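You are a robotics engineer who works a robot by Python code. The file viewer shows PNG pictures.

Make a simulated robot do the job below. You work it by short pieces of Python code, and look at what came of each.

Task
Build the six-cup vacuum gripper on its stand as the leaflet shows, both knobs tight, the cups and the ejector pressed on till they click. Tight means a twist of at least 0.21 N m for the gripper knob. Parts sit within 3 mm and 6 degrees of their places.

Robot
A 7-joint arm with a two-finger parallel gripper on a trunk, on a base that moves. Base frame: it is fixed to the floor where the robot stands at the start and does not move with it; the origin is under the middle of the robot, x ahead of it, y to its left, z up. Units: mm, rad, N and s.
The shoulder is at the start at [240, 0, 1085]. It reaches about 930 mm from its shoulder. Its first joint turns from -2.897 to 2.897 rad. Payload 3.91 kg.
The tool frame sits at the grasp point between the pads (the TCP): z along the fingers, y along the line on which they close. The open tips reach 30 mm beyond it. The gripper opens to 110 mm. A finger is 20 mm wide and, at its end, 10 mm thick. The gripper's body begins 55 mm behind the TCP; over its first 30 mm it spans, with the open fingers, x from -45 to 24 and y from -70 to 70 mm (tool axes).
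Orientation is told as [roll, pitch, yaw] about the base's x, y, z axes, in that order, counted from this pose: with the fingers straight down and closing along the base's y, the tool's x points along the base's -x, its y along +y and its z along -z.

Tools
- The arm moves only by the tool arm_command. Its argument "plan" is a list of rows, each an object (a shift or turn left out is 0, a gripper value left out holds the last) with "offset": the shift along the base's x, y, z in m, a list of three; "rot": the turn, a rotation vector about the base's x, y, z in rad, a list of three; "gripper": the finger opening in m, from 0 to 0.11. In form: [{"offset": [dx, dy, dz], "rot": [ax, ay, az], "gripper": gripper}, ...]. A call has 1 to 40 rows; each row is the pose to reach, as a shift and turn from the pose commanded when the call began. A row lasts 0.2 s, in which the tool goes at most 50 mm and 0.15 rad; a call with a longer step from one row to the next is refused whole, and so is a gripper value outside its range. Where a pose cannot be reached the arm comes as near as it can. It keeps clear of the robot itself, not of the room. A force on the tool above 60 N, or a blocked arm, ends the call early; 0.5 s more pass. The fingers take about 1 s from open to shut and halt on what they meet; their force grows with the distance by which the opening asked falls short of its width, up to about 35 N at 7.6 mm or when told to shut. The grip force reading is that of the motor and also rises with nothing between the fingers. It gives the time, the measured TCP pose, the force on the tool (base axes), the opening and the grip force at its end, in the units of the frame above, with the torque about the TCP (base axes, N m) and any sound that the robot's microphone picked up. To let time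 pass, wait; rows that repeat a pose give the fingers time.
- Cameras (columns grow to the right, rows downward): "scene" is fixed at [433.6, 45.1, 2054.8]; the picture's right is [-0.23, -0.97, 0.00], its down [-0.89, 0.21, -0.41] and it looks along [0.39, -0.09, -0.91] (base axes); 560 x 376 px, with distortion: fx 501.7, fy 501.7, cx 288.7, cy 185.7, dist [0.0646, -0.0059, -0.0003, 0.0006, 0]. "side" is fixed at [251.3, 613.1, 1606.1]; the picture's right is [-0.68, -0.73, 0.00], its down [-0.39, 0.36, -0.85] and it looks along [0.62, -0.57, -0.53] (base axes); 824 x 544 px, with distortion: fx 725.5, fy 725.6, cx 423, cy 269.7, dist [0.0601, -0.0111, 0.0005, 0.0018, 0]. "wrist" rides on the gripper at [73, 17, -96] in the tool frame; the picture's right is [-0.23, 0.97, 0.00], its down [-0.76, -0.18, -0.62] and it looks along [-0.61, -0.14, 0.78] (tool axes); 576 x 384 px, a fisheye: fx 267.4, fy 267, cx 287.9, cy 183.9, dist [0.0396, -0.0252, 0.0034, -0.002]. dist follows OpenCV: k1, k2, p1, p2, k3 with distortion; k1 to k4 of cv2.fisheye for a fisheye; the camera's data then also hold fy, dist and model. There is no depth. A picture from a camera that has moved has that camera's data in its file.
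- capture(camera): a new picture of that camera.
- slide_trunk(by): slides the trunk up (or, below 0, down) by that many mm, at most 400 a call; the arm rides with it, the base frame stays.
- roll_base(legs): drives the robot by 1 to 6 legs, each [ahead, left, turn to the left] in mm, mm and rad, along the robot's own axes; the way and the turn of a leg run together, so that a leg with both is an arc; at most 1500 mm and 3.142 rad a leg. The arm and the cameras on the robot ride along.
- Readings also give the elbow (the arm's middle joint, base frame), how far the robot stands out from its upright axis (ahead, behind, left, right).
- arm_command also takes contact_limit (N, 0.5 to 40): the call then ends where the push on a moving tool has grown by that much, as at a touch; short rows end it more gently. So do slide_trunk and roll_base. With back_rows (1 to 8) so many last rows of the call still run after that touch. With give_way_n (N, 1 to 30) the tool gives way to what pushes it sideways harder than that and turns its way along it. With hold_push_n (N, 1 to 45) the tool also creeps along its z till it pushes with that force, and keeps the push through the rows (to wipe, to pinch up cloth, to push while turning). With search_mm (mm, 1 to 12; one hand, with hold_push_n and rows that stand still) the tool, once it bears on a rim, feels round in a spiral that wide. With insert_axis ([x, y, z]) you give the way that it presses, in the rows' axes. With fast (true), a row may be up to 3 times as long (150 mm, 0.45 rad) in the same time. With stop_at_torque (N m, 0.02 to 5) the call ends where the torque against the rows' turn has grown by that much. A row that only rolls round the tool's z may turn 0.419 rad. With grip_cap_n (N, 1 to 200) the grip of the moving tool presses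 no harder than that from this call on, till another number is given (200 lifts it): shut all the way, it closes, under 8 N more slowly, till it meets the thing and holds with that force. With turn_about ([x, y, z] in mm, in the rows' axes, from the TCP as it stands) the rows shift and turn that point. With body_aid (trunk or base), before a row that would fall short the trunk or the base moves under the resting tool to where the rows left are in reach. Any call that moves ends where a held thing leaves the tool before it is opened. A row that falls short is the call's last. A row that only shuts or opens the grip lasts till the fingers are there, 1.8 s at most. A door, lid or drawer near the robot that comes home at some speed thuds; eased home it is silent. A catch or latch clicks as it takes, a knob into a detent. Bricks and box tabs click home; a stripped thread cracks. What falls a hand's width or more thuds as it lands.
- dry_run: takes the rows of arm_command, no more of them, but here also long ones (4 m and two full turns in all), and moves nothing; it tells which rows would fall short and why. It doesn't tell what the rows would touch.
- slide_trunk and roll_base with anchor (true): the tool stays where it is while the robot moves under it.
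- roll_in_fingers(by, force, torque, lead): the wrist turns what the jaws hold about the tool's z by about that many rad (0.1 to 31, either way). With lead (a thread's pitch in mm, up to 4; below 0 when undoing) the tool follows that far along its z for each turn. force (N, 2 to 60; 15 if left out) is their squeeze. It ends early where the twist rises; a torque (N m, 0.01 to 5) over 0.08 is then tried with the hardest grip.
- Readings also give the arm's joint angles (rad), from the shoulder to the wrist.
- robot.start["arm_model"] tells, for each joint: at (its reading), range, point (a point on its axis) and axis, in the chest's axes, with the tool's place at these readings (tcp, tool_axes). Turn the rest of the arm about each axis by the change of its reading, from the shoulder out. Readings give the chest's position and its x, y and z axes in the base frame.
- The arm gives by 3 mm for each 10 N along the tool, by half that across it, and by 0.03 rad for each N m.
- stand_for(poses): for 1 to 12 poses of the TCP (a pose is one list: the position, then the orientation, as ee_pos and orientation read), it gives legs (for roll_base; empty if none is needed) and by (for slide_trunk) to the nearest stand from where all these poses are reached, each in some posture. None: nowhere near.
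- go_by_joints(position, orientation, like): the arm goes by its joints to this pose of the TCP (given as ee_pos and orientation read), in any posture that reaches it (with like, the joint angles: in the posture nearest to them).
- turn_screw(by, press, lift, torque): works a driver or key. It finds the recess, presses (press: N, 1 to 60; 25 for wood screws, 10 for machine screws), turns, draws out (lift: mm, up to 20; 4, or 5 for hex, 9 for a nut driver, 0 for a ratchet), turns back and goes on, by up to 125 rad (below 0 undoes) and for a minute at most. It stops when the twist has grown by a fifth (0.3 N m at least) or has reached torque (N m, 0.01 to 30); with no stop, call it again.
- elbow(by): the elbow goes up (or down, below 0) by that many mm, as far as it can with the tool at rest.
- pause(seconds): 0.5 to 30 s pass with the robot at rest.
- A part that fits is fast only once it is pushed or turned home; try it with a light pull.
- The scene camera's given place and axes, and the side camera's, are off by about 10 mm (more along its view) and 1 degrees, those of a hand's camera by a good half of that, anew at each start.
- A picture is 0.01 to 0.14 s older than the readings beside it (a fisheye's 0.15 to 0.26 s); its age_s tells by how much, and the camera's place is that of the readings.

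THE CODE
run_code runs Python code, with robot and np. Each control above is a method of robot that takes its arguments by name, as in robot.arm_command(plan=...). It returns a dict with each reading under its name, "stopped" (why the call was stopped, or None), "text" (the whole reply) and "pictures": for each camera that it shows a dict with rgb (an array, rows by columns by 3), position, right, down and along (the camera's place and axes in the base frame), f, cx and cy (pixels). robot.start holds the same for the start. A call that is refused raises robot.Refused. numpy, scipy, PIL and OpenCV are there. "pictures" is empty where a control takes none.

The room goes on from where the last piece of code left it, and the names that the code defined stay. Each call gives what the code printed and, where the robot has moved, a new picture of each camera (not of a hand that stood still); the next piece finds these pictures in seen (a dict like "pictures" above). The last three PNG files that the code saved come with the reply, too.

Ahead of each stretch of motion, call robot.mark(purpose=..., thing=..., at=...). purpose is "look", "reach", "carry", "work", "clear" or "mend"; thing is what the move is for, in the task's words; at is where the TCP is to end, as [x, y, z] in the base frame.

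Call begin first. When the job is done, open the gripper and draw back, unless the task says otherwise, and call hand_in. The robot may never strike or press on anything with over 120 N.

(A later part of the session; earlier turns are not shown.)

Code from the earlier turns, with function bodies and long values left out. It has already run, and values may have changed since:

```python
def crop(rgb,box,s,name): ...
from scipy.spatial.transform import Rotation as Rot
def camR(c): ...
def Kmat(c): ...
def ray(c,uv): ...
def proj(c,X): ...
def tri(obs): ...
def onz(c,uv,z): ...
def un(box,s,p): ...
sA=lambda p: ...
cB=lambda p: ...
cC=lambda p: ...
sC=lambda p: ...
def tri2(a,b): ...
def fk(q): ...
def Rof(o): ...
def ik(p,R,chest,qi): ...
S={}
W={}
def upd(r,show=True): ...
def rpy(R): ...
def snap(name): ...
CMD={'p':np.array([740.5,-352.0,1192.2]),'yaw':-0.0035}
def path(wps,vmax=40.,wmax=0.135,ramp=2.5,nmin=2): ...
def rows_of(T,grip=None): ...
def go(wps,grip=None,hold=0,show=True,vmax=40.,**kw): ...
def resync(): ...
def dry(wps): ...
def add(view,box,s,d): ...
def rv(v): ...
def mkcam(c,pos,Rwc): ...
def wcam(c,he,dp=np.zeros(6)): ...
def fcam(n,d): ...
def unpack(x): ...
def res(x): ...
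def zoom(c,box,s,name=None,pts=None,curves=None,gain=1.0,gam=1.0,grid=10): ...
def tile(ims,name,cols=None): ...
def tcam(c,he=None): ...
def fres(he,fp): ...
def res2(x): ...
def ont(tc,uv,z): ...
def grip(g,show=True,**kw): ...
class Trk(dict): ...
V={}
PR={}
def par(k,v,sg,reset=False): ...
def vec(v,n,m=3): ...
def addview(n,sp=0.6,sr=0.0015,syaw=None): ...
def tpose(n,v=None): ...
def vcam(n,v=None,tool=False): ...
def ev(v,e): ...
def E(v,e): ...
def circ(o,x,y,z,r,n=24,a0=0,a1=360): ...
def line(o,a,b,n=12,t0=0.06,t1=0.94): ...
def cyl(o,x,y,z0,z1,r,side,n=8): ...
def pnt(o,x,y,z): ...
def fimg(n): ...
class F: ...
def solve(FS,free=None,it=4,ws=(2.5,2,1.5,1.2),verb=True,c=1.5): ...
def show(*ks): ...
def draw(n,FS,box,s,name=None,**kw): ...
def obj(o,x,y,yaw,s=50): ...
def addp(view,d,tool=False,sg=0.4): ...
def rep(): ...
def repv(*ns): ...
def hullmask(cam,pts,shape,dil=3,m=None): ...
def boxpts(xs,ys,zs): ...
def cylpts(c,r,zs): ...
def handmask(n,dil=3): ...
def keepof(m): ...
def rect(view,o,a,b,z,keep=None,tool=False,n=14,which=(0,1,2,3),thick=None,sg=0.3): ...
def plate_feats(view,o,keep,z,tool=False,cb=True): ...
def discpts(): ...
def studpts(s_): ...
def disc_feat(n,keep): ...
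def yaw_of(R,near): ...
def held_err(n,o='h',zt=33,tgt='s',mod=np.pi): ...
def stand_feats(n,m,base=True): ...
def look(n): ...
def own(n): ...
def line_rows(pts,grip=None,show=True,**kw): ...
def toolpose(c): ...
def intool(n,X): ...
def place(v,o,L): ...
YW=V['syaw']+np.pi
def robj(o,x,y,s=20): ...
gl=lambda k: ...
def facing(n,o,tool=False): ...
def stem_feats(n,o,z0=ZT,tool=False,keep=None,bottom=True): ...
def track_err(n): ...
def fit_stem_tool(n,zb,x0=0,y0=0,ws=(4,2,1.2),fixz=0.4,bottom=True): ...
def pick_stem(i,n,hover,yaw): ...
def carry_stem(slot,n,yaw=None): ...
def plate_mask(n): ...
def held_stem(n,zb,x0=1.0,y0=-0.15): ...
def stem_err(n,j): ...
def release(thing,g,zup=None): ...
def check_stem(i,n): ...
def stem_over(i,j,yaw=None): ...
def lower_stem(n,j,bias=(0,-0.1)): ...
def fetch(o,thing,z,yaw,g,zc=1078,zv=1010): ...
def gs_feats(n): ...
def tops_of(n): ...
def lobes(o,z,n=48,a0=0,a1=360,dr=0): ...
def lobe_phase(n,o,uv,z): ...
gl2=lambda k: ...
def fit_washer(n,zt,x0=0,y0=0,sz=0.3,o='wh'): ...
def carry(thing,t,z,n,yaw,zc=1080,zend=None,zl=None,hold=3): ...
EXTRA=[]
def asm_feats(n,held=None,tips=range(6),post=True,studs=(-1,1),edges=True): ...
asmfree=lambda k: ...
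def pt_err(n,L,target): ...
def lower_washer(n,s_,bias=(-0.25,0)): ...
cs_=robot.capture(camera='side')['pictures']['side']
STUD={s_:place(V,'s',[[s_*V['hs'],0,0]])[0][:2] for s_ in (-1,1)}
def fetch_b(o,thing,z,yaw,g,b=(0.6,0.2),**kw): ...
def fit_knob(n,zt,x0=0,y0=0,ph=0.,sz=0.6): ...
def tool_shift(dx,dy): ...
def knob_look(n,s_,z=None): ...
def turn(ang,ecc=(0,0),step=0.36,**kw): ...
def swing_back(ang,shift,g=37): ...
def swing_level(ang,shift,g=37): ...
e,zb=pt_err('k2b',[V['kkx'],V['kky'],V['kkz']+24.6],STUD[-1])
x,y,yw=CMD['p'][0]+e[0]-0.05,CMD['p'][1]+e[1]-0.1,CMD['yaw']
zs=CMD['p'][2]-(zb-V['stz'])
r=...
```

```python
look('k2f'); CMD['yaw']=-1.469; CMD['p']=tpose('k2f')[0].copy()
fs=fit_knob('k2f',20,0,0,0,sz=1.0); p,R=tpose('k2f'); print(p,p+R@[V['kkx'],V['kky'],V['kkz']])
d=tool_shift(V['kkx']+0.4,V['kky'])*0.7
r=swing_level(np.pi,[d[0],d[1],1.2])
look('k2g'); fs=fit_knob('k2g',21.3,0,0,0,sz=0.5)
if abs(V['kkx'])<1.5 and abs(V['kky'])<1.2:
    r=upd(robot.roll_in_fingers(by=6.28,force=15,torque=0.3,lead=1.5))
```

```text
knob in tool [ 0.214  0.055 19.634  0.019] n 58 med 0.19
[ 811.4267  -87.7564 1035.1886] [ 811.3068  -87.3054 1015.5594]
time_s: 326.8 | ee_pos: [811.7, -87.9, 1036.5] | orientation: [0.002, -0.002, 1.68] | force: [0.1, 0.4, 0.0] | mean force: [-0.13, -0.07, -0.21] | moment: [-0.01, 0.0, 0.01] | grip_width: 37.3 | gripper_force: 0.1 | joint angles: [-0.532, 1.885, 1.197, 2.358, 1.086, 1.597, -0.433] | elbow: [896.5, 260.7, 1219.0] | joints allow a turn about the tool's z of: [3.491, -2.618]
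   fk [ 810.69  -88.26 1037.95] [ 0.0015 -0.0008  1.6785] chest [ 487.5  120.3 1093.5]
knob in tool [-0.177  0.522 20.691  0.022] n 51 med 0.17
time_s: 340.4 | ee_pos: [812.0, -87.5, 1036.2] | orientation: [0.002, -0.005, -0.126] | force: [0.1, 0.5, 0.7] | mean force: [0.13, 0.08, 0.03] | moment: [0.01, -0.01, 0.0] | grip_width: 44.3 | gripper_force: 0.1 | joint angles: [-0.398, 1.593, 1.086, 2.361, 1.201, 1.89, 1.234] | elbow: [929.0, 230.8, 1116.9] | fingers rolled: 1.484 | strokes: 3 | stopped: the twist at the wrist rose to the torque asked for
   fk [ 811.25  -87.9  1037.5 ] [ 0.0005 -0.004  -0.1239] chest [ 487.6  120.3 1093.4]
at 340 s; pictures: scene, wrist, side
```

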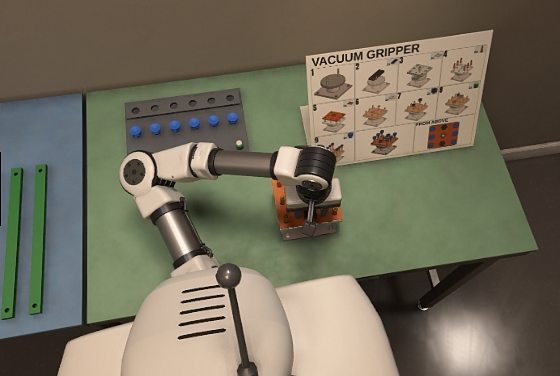

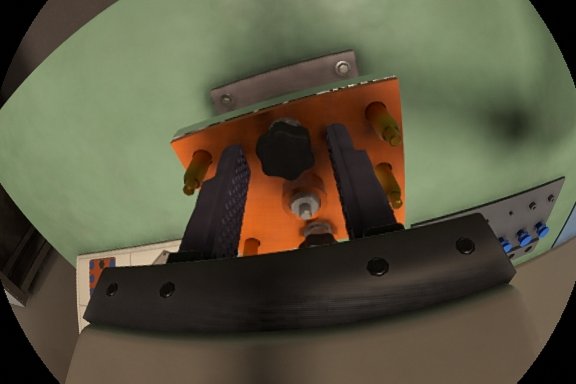

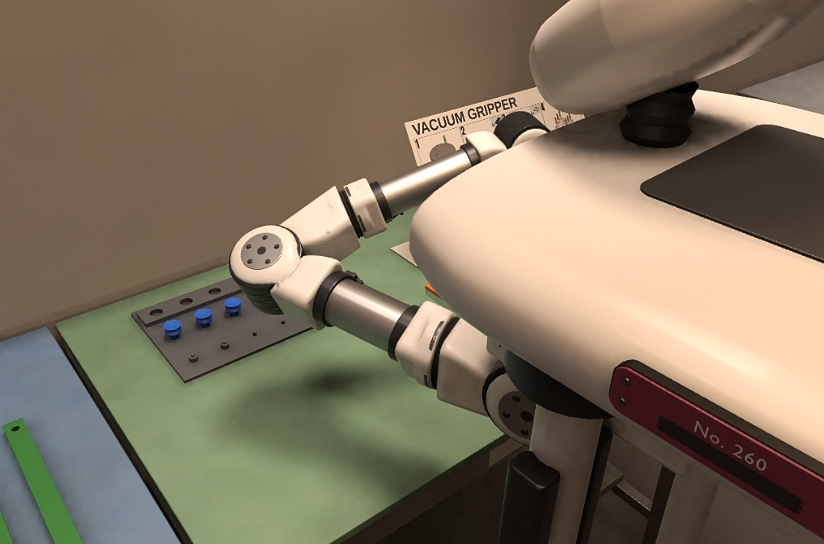

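```python
look('k2h'); CMD['yaw']=-0.125; 
A=asm_feats('k2h',held=cylpts((0,0),16,(20,32))+cylpts((0,0),9,(46,)),studs=()); solve(A,free=own('k2h'),ws=(4,2,1.2),verb=False); repv('k2h')
fs=fit_knob('k2h',21,0,0,0,sz=2); p,R=tpose('k2h'); print('knob top',p+R@[V['kkx'],V['kky'],V['kkz']],rpy(R))
CMD['p']=W['k2h']['tp'][0]+[-0.3,0,0.3]
EXTRA.append((STUD[-1],16.5,1000,1016))
FIX={'C':None}
def level_next(target=(0.0,0.0)):
    tilt=0.5*(rpy(S['fkR'])[:2]+S['orientation'][:2]); y=CMD['yaw']; FIX['C']=Rof([target[0],target[1],y])@Rof([tilt[0],tilt[1],y]).T
def rows_of(T,grip=None):
    rows=[]; C=FIX['C']; FIX['C']=None
    for i,w in enumerate(T):
        a=float(w[3]-CMD['yaw']); rot=[0.,0.,a]
        if C is not None:
            u=Rot.from_matrix(rv([0,0,a])@C).as_rotvec()
            rot=[float(t) for t in u]
        d={'offset':[float(x) for x in (w[:3]-CMD['p'])/1000],'rot':rot}
        if grip is not None:
            g=grip[i] if np.ndim(grip) else grip
            if g is not None: d['gripper']=float(g)/1000
        rows.append(d)
    return rows
YH=V['syaw']+np.pi/2
level_next()
fetch_b('ej','ejector',939.5,YH,32,b=(0,0),zv=1000)
upd(robot.pause(seconds=0.5))
look('l1'); t=intool('l1',[V['ejx'],V['ejy'],V['ez']]); print(t)
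par('eR',9.4,1,True); par('eH',19,3,True); par('eT',25.1,1,True)
def ej_feats(n,o='eh',z='ehz',full=True):
    a=facing(n,o,True); k=keepof(handmask(n,0))
    return [F(n,circ(o,0,0,z+'-eT','er',24),'top',True,keep=k),F(n,circ(o,0,0,z,'eR',14,a-60,a+55),'bot',True)]+([F(n,cyl(o,0,0,z+'-3',z+'-15','eR',s_,6),'side',True) for s_ in(-1,1)] if full else [])
robj('eh',t[0],t[1],3); par('ehz',t[2]+25.1,0.4,True)
fs=ej_feats('l1'); solve(fs,free=lambda k:k.startswith('eh') or k in('eR',),ws=(4,2,1.2)); show('ehx','ehy','ehz','eR','er')
draw('l1',fs,(235,110,335,200),7,'a.png',gam=0.6)
```

```text
k2h [-1.35  0.03 -0.73] [0.0001 0.0014 0.0008]
knob in tool [ 0.456 -0.033 21.176 -0.017] n 52 med 0.12
knob top [ 810.1298  -87.5591 1015.0532] [ 0.0008 -0.003  -0.1237]
time_s: 345.0 | ee_pos: [1067.2, 30.7, 939.4] | orientation: [-0.002, 0.002, 1.498] | force: [-0.2, -0.7, -0.3] | mean force: [0.5, 0.08, -0.09] | moment: [-0.03, -0.03, 0.01] | grip_width: 32.7 | gripper_force: 0.2 | joint angles: [-0.754, 1.754, 1.574, 1.854, 1.396, 1.513, 0.548] | elbow: [869.6, 338.2, 1158.2]
   fk [1065.59   30.31  940.3 ] [-0.0024  0.0031  1.4949] chest [ 487.6  120.3 1093. ]
[ 0.075  -0.2339  9.9232]
n 42 median |res| px 0.335
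ehx=-1.61(0.23)  ehy=-1.65(0.07)  ehz=35.55(0.33)  eR=9.72(0.07)  er=7.20(0.06)
at 345 s; pictures: scene, wrist, side, a.png
```

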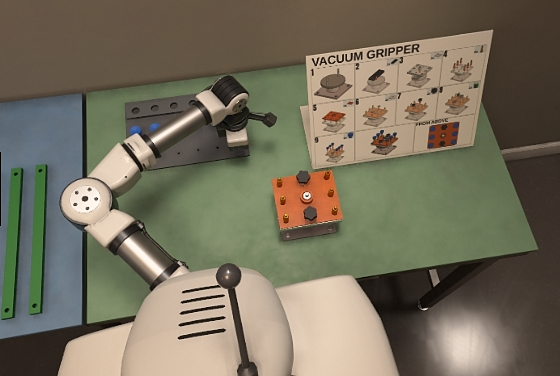

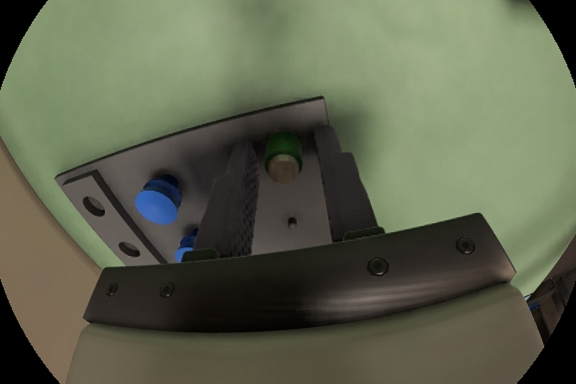

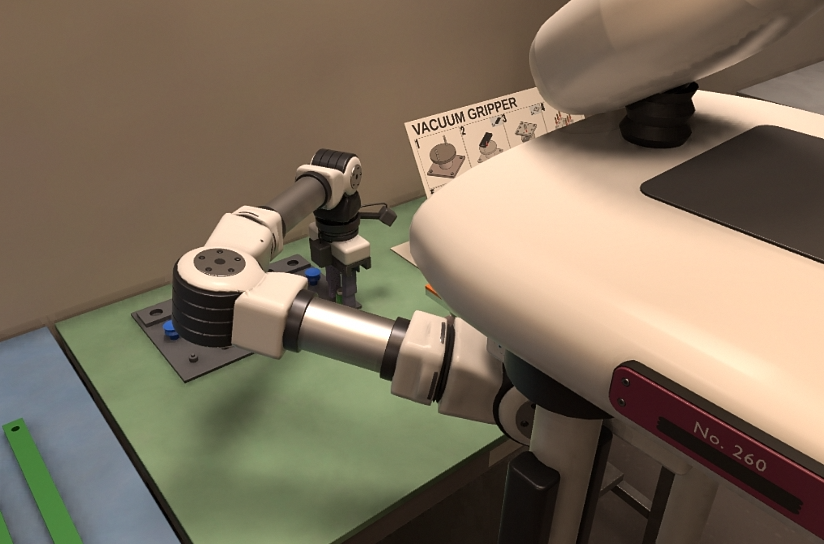

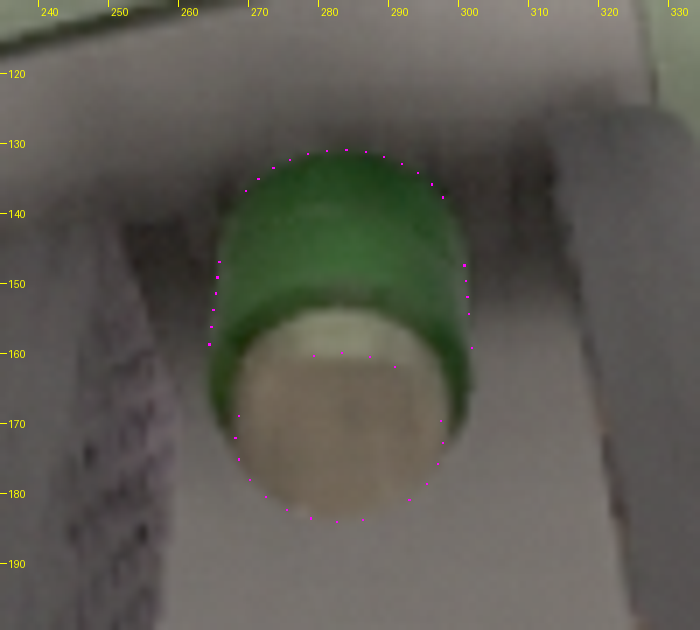

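```python
def centre_grip(dx,dy,**kw):
    d=tool_shift(dx,dy); off=[float(d[0]/1000),float(d[1]/1000),0.]
    r=upd(robot.arm_command(plan=[{'offset':off},{'offset':off,'gripper':0.0}],**kw),False); CMD['p'][:2]+=d; print('width',S['grip_width'],'force',S['force']); return r
centre_grip(-1.2,-1.5)
POST=np.array([V['gsx'],V['gsy']])
if 16<S['grip_width']<21:
    carry('ejector',POST+[0.8,0.3],1060,'l2',YH,zc=1085,zend=1040,hold=4)
    robj('eh',0,-0.1,2); par('ehz',35.4,0.25,True)
    fs=ej_feats('l2',full=False); solve(fs,free=lambda k:k.startswith('eh'),ws=(3,2,1.2)); show('ehx','ehy','ehz')
    for i in range(3): PR['l2p%d'%i]=(0,1.0)
    A5=asm_feats('l2',held=cylpts((0,0),10,(10,36)),studs=(),post=False); solve(A5,free=own('l2'),ws=(4,2,1.2)); repv('l2')
    print(pt_err('l2',[V['ehx'],V['ehy'],V['ehz']],POST),track_err('l2'),rpy(tpose('l2')[1]))
    draw('l2',A5+fs+[F('l2',circ('gs',0,0,'gsz+gph','gpr',30)),F('l2',circ('gs',0,0,'gsz+gph',4,16))],(140,0,430,250),4.5,'b.png',gam=0.7)
```

```text
width 17.7 force [-1.2  1.1  0.2]
time_s: 349.2 | ee_pos: [855.2, -90.5, 1060.8] | orientation: [-0.002, 0.002, 1.498] | force: [0.0, 0.2, -0.5] | mean force: [-0.16, -0.15, 0.03] | moment: [-0.02, 0.01, 0.0] | grip_width: 17.7 | gripper_force: 34.9 | joint angles: [-0.559, 1.915, 1.206, 2.231, 1.08, 1.627, -0.11] | elbow: [890.5, 268.8, 1226.9] | joints allow a turn about the tool's z of: [3.142, -2.967]
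   fk [ 853.29  -90.25 1059.67] [-0.0021  0.0024  1.4972] chest [ 486.1  120.2 1093.6]
n 26 median |res| px 0.494
ehx=-0.64(0.14)  ehy=-0.28(0.09)  ehz=35.7791(0.2152)
n 89 median |res| px 0.173
l2 [-1.07 -1.13 -0.48] [ 0.0011 -0.0007  0.0016]
(array([ 0.0816, -0.7193]), np.float64(1023.8420598919031)) [-1.3003 -0.1544 -0.379 ] [-0.0028  0.0011  1.4989]
at 349 s; pictures: scene, wrist, side, b.png
```

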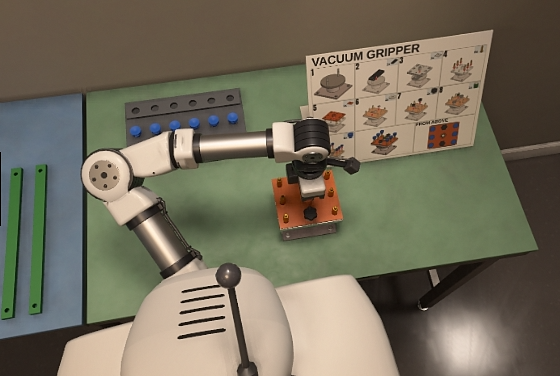

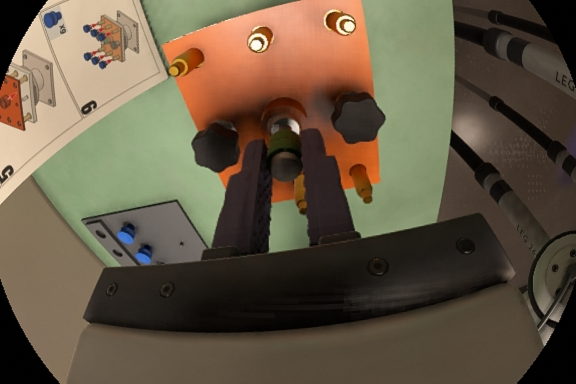

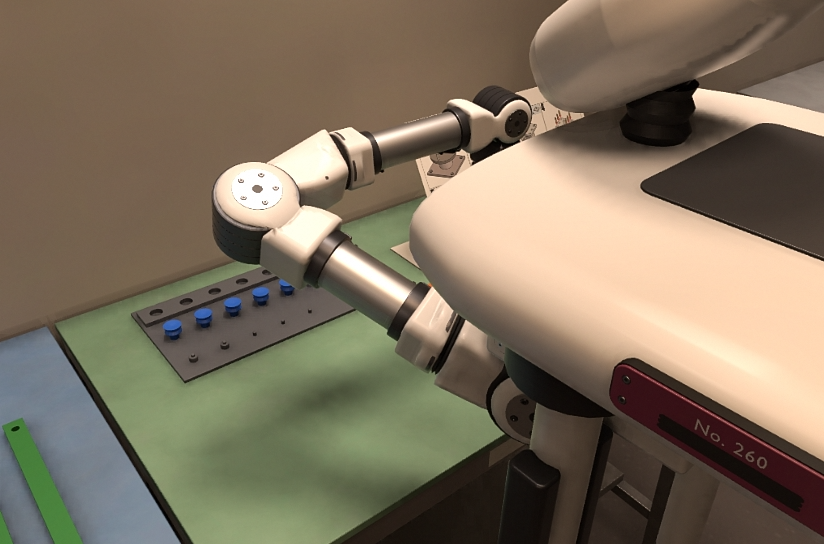

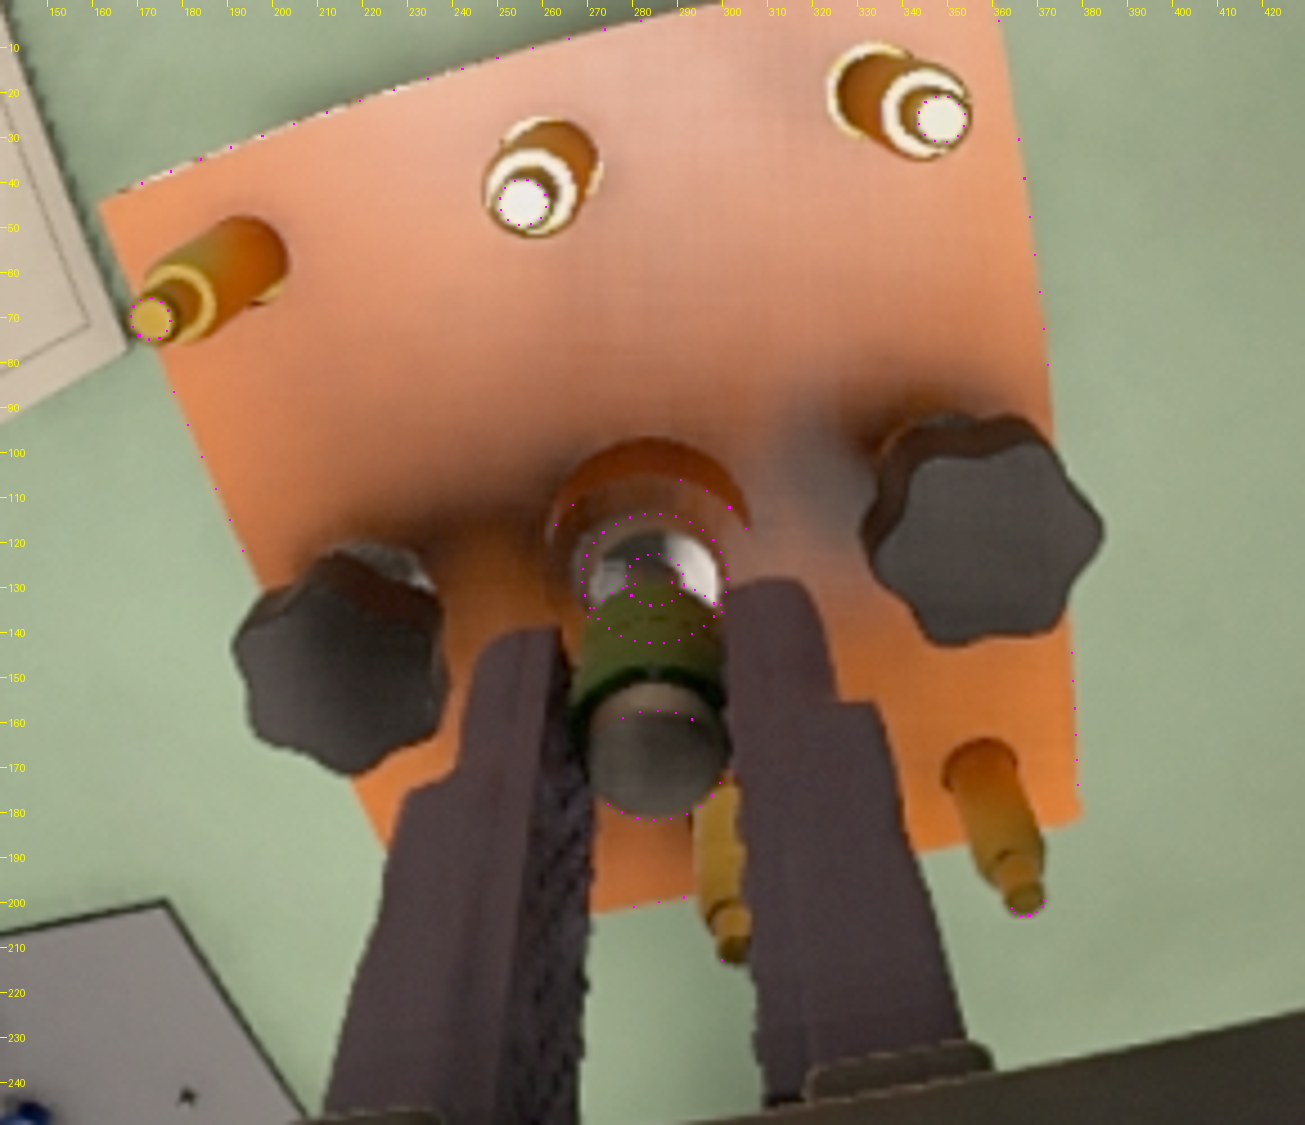

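```python
e,zb=pt_err('l2',[V['ehx'],V['ehy'],V['ehz']],POST); x,y,yw=CMD['p'][0]+e[0]-0.1,CMD['p'][1]+e[1]+0.1,CMD['yaw']; zs=CMD['p'][2]-(zb-(V['gsz']+V['gnh'])); print(zs)
r=line_rows([(x,y,z,yw) for z in (zs+6,zs+3.5,zs+1.5,zs,zs-1.5,zs-3,zs-4.5,zs-6,zs-7.5,zs-9,zs-10,zs-10)],contact_limit=5)
if r['stopped']: CMD['p'][:2]=x,y; CMD['yaw']=yw
look('l3'); A5=asm_feats('l3',held=cylpts((0,0),10,(10,36)),studs=(),post=False); solve(A5,free=own('l3'),ws=(4,2,1.2)); repv('l3')
fs=ej_feats('l3',full=False); solve(fs,free=lambda k:k.startswith('eh'),ws=(3,2,1.2)); show('ehx','ehy','ehz')
print(pt_err('l3',[V['ehx'],V['ehy'],V['ehz']],POST),track_err('l3'))
draw('l3',fs,(235,95,335,200),7,'a.png',gam=0.6)
```

```text
1051.109004659641
time_s: 351.4 | ee_pos: [855.2, -91.0, 1048.1] | orientation: [-0.002, 0.001, 1.498] | force: [1.0, 1.7, -0.9] | moment: [0.07, -0.06, -0.01] | grip_width: 17.7 | gripper_force: 34.8 | joint angles: [-0.557, 1.906, 1.234, 2.248, 1.105, 1.607, -0.117] | elbow: [892.2, 268.8, 1224.3] | joints allow a turn about the tool's z of: [3.142, -2.967] | stopped in row 9: the force on the tool changed by as much as was asked; the commanded pose now lies on the row's line, as far along as the tool got
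   fk [ 853.3   -90.63 1047.39] [-0.0033  0.0014  1.4976] chest [ 486.2  120.3 1093.6]
STOPPED stopped in row 9: the force on the tool changed by as much as was asked; the commanded pose now lies on the row's line, as far along as the tool got
n 90 median |res| px 0.162
l3 [-0.9  -0.7  -0.24] [ 0.0017 -0.0004  0.0009]
n 25 median |res| px 0.282
ehx=0.03(0.15)  ehy=-0.31(0.07)  ehz=35.2430(0.2191)
(array([-0.0327, -0.0157]), np.float64(1011.9339564628275)) [-1.1587  0.375  -0.2124]
at 351 s; pictures: scene, wrist, side, a.png
```

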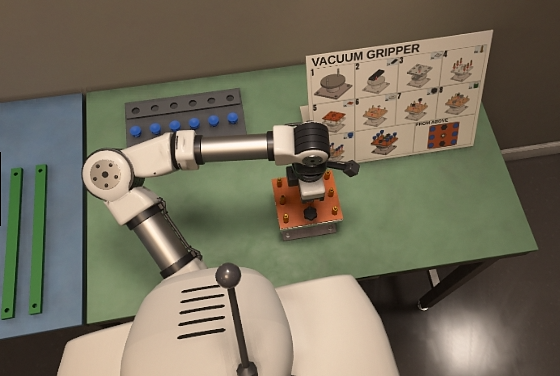

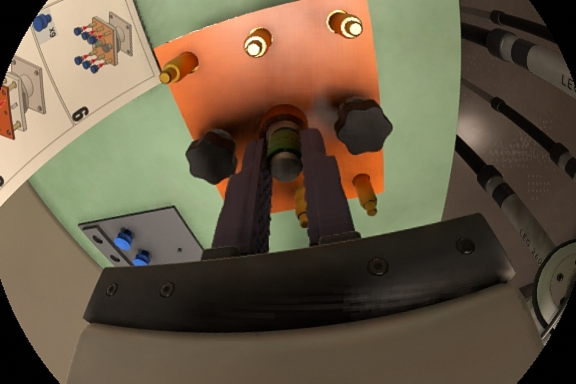

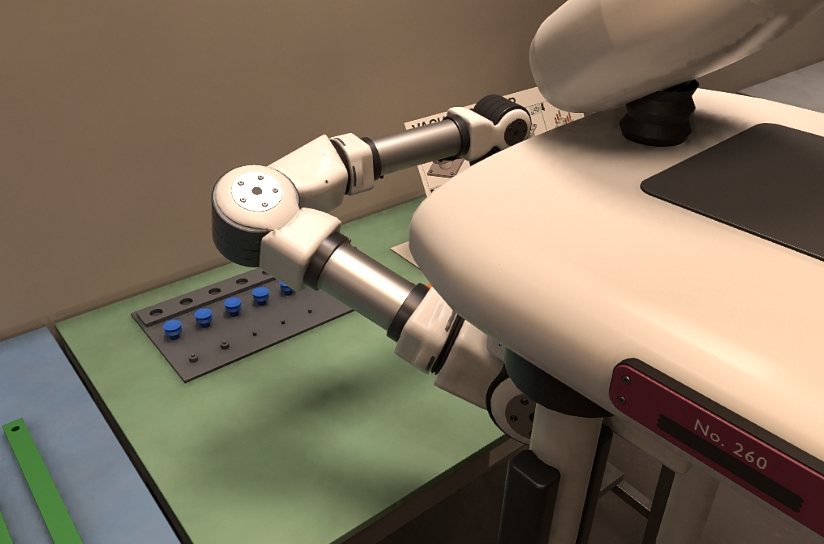

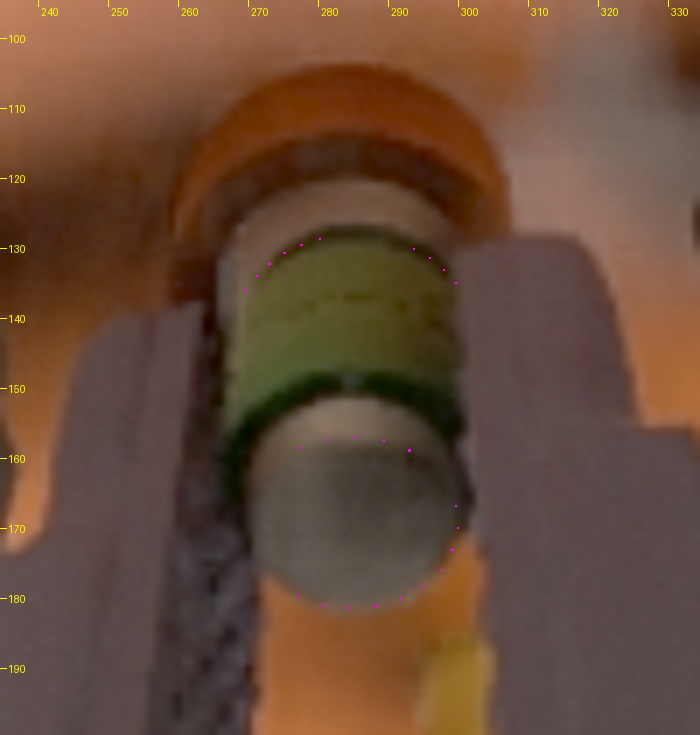

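```python
robot.mark(purpose='work',thing='ejector',at=[855,-91,1043])
z0=CMD['p'][2]
r=line_rows([(x,y,z0-dz,yw) for dz in (1.5,3,4.5,6,7.5,9,10.5,11.5,11.5,11.5)],contact_limit=30)
if r['stopped']: CMD['p'][:2]=x,y; CMD['yaw']=yw
print([k for k in r if k not in('pictures','text')])
```

```text
time_s: 353.8 | ee_pos: [856.2, -89.9, 1041.6] | orientation: [0.001, -0.002, 1.499] | force: [-0.4, 8.1, 12.9] | mean force: [-1.73, 6.29, 12.12] | moment: [0.1, 0.07, -0.02] | grip_width: 17.7 | gripper_force: 34.7 | joint angles: [-0.552, 1.899, 1.253, 2.251, 1.117, 1.6, -0.119] | elbow: [892.2, 265.4, 1220.8] | joints allow a turn about the tool's z of: [3.142, -2.967] | heard: snap
   fk [ 855.2   -89.89 1042.21] [ 0.0004 -0.0012  1.4986] chest [ 487.3  121.7 1094.9]
['stopped', 'time_s', 'ee_pos', 'orientation', 'force', 'mean force', 'moment', 'grip_width', 'gripper_force', 'joint angles', 'elbow', "joints allow a turn about the tool's z of", 'trunk travel left (down, up)', 'robot x, y, heading', 'stands out', 'chest position', 'chest axes', 'heard']
at 354 s; pictures: scene, wrist, side
```

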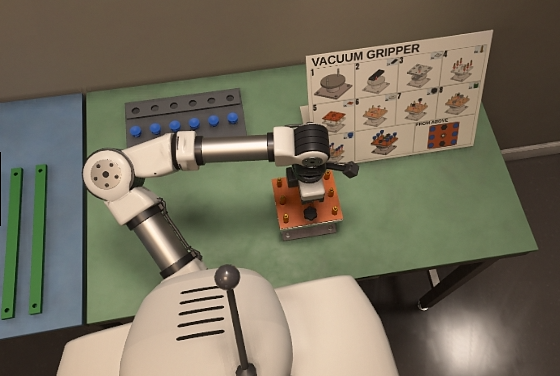

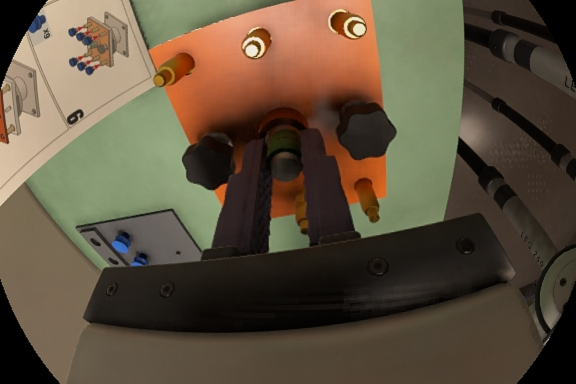

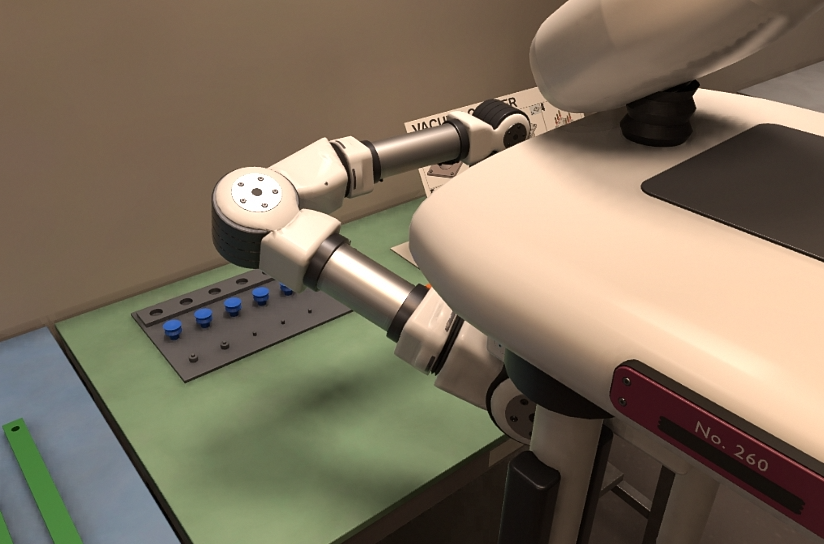

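```python
z1=CMD['p'][2]
r=line_rows([(x,y+0.3,z1+dz,yw) for dz in (2,4,5.6,5.6,5.6,5.6)])
```

```text
time_s: 355.0 | ee_pos: [856.2, -89.9, 1041.6] | orientation: [0.005, -0.002, 1.498] | force: [0.3, 2.1, -2.3] | mean force: [0.13, 3.5, -2.17] | moment: [0.1, 0.13, 0.03] | grip_width: 17.7 | gripper_force: 34.9 | joint angles: [-0.555, 1.899, 1.25, 2.253, 1.114, 1.6, -0.119] | elbow: [891.5, 270.8, 1222.9] | joints allow a turn about the tool's z of: [3.142, -2.967]
   fk [ 855.92  -90.03 1041.23] [ 0.0028 -0.0009  1.4986] chest [ 488.8  120.8 1093.9]
at 355 s; pictures: scene, wrist, side
```

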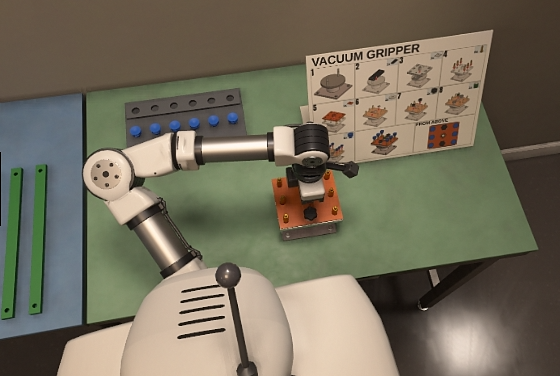

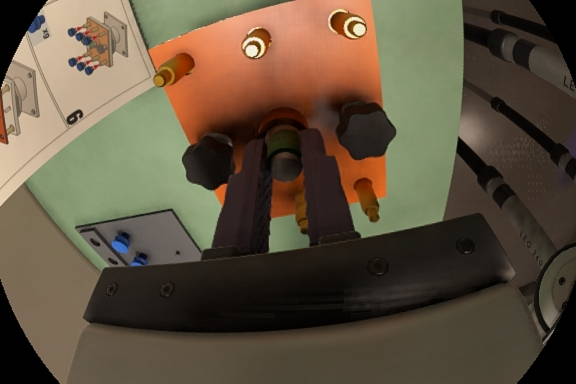

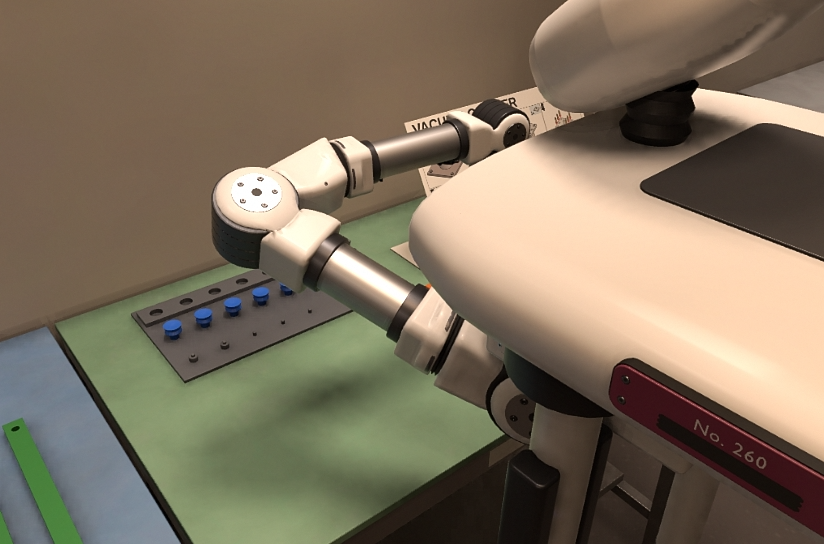

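```python
for n in ('l1','k2a','k1a'):
    for i in range(3): PR[n+'p%d'%i]=(0,1.2)
def cup_top(n,i,keep=None): a=facing(n,'c%d'%i); return F(n,circ('c%d'%i,0,0,'cz','cr',16,a+80,a+280),'c',keep=keep)
CF={'l1':[cup_top('l1',6),F('l1',line('t',(0,'-tb','tz'),(200,'-tb','tz'),20),'te')],'k2a':[cup_top('k2a',i) for i in (1,2,3,4)],'k1a':[cup_top('k1a',i) for i in (2,3,4,5,6)]}
for n in CF: solve(CF[n],free=own(n),ws=(4,2,1.2)); repv(n)
def rings(n,i,prof): return [F(n,circ('c%d'%i,0,0,z,r_,40)) for z,r_ in prof]
prof=[(929.3,13.45),(904.4,6.5),(913,12),(921,12)]
tile([zoom(W['l1'],(128,165,192,232),9,gam=0.55),draw('l1',rings('l1',6,prof),(128,165,192,232),9,gam=0.55),zoom(W['k1a'],(505,100,560,162),9,gam=0.55)],'a.png')
tile([zoom(W['k2a'],(62,148,132,235),8,gam=0.55),zoom(cs_,(155,312,225,345),16,gam=0.55)],'b.png')
```

```text
n 36 median |res| px 0.082
l1 [-2.28 -0.63 -0.11] [-0.0001 -0.0005  0.0016]
n 64 median |res| px 0.066
k2a [-0.27  0.18  0.28] [-0.0008 -0.0001  0.0037]
n 67 median |res| px 0.072
k1a [-0.21  0.81 -0.81] [ 0.0009  0.0001 -0.0012]
at 355 s; pictures: a.png
```

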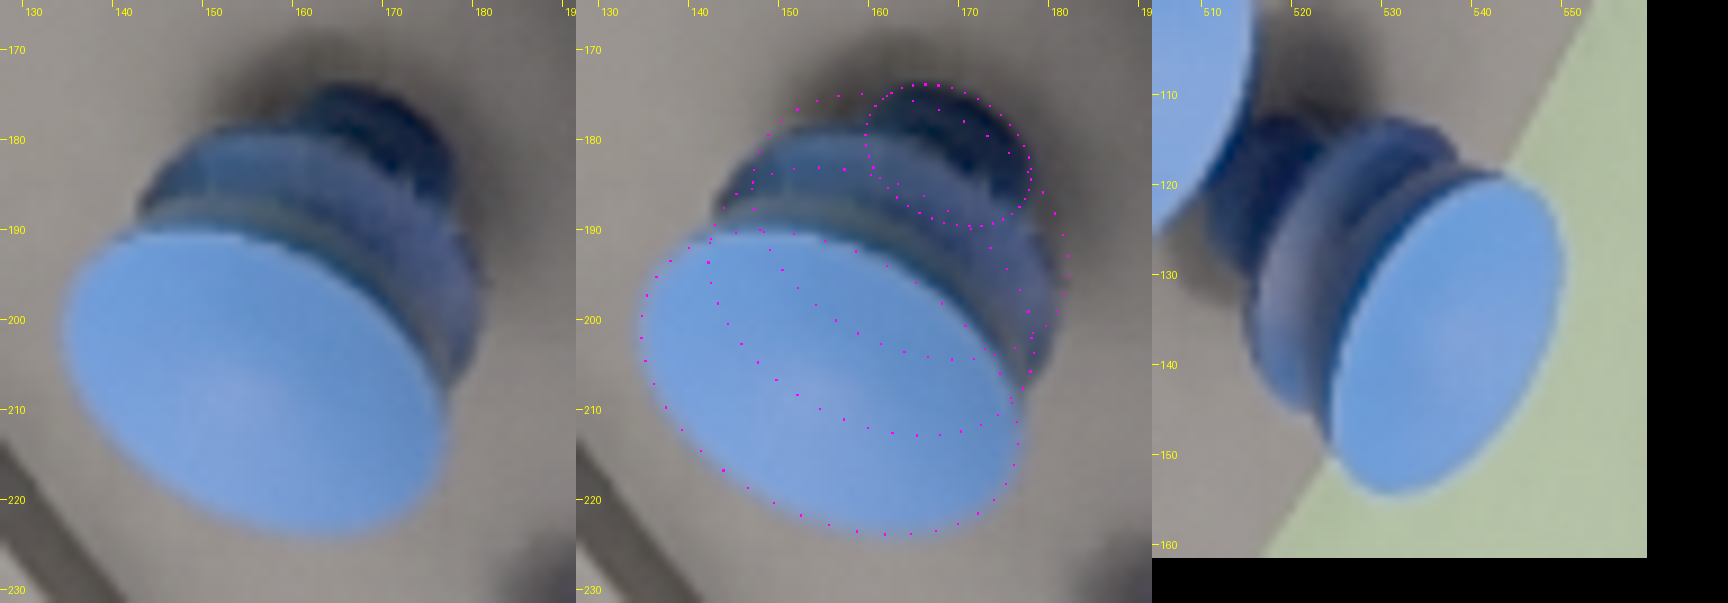

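```python
r=line_rows([(x,y+0.3,CMD['p'][2]+1.0,yw)]*3,show=False); print('pull',S['force'],S['ee_pos'])
if S['ee_pos'][2]<1043:
    release('ejector',30); EXTRA.append((POST,10,1005,1032))
    CMD['p'][2]+=1.0
    YC=2.3
    def cup_fit(n,zt,x0=0,y0=0,sz=0.4,neck=True):
        robj('cu',x0,y0,3); par('cuz',zt,sz,True); k=keepof(handmask(n,0)); a=facing(n,'cu',True)
        fs=[F(n,circ('cu',0,0,'cuz','cr',40),'lip',True,keep=k,thr=0.03)]
        solve(fs,free=lambda k:k.startswith('cu'),ws=(5,3,2,1.2),verb=False)
        rr=np.concatenate([f.res(V)*f.sg for f in fs]); print('cup in tool',np.round([V['cux'],V['cuy'],V['cuz']],2),'n',len(rr),'med',np.median(np.abs(rr)).round(2))
        return fs,len(rr)>15 and np.median(np.abs(rr))<0.4
    def cup_reach(i,b=(0.5,0)):
        o='c%d'%i; n='m%da'%i
        V[o+'x']+=b[0]; V[o+'y']+=b[1]
        p=CMD['p'].copy(); y0=CMD['yaw']; t=np.array([V[o+'x'],V[o+'y']]); d=t-p[:2]; u=d/np.linalg.norm(d)
        V[o+'x']-=b[0]; V[o+'y']-=b[1]
        robot.mark(purpose='reach',thing='cup',at=[float(t[0]),float(t[1]),941])
        go([(p[0],p[1],1080,y0),(*(p[:2]+u*50),1094,y0+(YC-y0)*.15),(*(t-u*70),1045,y0+(YC-y0)*.9),(*(t-u*2),992,YC),(*t,967,YC),(*t,941.5,YC)],grip=[None]*3+[38]*37,hold=3,show=False)
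        look(n); tt=intool(n,[V[o+'x'],V[o+'y'],V['cz']]); print('expected',tt.round(2),'force',S['force'])
        fs,ok=cup_fit(n,tt[2],tt[0],tt[1],0.5); return draw(n,fs,(235,105,335,205),6,gam=0.6),ok
    im1,ok=cup_reach(6); im1.save('a.png')
```

```text
pull [ 1.4  2.8 -5.2] [ 856.2  -90.  1041.6]
expected [ 0.1   0.84 11.41] force [-1.  -0.4  0.6]
cup in tool [-0.35 -0.11 11.32] n 39 med 0.21
at 360 s; pictures: scene, wrist, side, a.png
```

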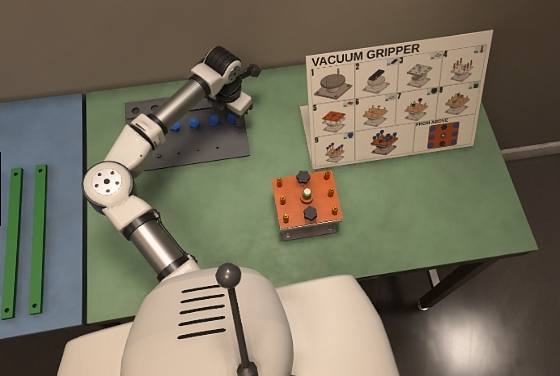

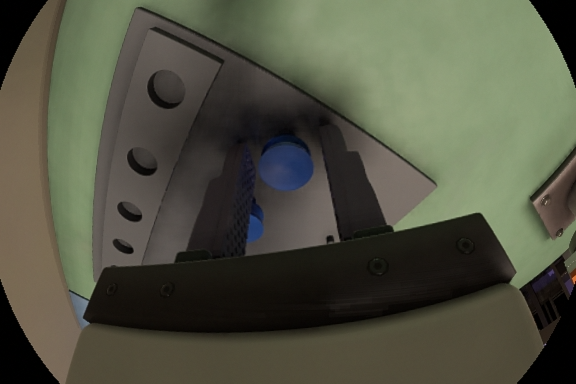

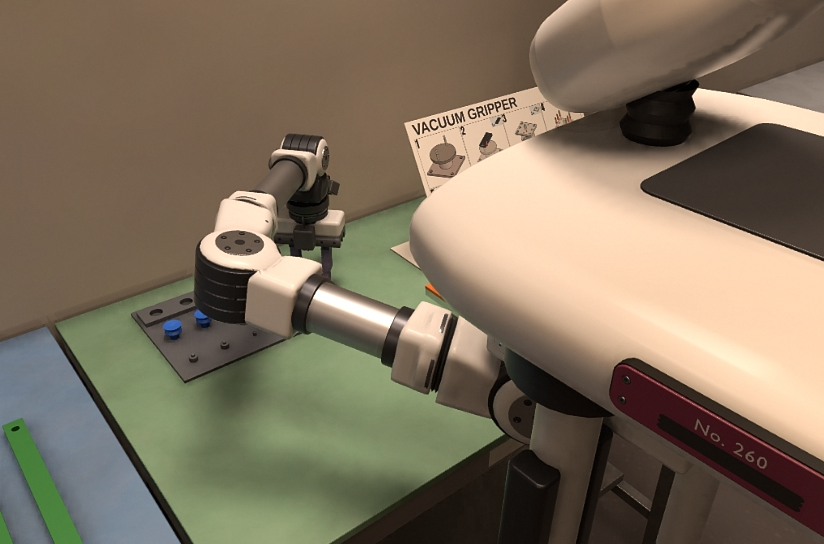

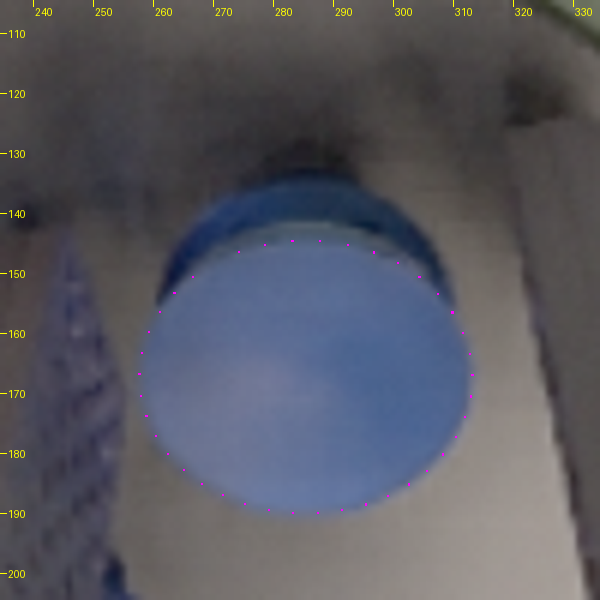

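```python
def TIP(j): return np.array([V['p%dx'%j],V['p%dy'%j]])
DONE=[]
def cup_view(n,j,ws=(4,2,1.2)):
    for i in range(3): PR[n+'p%d'%i]=(0,1.0)
    held=cylpts((V['cux'],0),14,(V['cuz'],V['cuz']+13))+cylpts((V['cux'],0),7,(V['cuz']+25,))
    A=asm_feats(n,held=held,studs=(),post=False,tips=[t for t in range(6) if t not in DONE and t!=j])
    m=hullmask(vcam(n,tool=True),held,(384,576),2,handmask(n))
    A+=[F(n,line('os',('oa','-ob','osz'),('oa','ob','osz'),24),'far',keep=keepof(m))] if vcam(n)['position'][0]>960 else []
    solve(A,free=own(n),ws=ws,verb=False); rr=np.concatenate([f.res(V)*f.sg for f in A]); print('scene fit n',len(rr),'med',np.median(np.abs(rr)).round(2),vec(V,n+'p').round(2))
    return A
def cup_over(i,j,im1):
    x0,z0=V['cux'],V['cuz']
    if abs(V['cuy'])>0.9 or abs(x0)>2: centre_grip(x0,V['cuy']+0.1); x0=0
    else: grip(0,show=False); print('width',S['grip_width'],S['force'])
    if not 20<S['grip_width']<28: return False
    n='m%db'%i; carry('cup',TIP(j)-[x0,0]+[0.3,0],1068,n,YW,zc=1102,zend=1051,hold=4)
    fs,ok=cup_fit(n,z0,x0,-0.1,0.3); A=cup_view(n,j)
    print('err',pt_err(n,[V['cux'],V['cuy'],V['cuz']+24.8],TIP(j)),'track',track_err(n).round(2))
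    tile([im1,draw(n,fs,(235,105,335,205),6,gam=0.6)],'a.png'); draw(n,A,(100,0,476,250),3,'b.png',gam=0.8); return ok
cup_over(6,0,im1)
```

```text
width 25.1 [-0.4  1.1 -0.6]
time_s: 365.1 | ee_pos: [807.6, -142.2, 1068.5] | orientation: [0.001, -0.004, 3.077] | force: [0.1, 0.0, 0.8] | mean force: [0.1, -0.18, -0.18] | moment: [0.0, 0.01, 0.01] | grip_width: 25.1 | gripper_force: 34.5 | joint angles: [-0.349, 1.93, 1.199, 2.21, 1.059, 1.63, -1.885] | elbow: [911.4, 198.9, 1234.9] | joints allow a turn about the tool's z of: [5.061, -1.222]
   fk [ 807.75 -142.74 1067.71] [ 0.0026 -0.0053  3.0769] chest [ 488.6  120.7 1094.2]
cup in tool [-0.18 -0.22 11.36] n 23 med 0.12
scene fit n 81 med 0.15 [-0.08 -0.53 -0.34]
err (array([-0.1009, -0.5864]), np.float64(1031.5196212139879)) track [-0.21  0.48 -0.33]
at 365 s; pictures: scene, wrist, side, a.png, b.png
```

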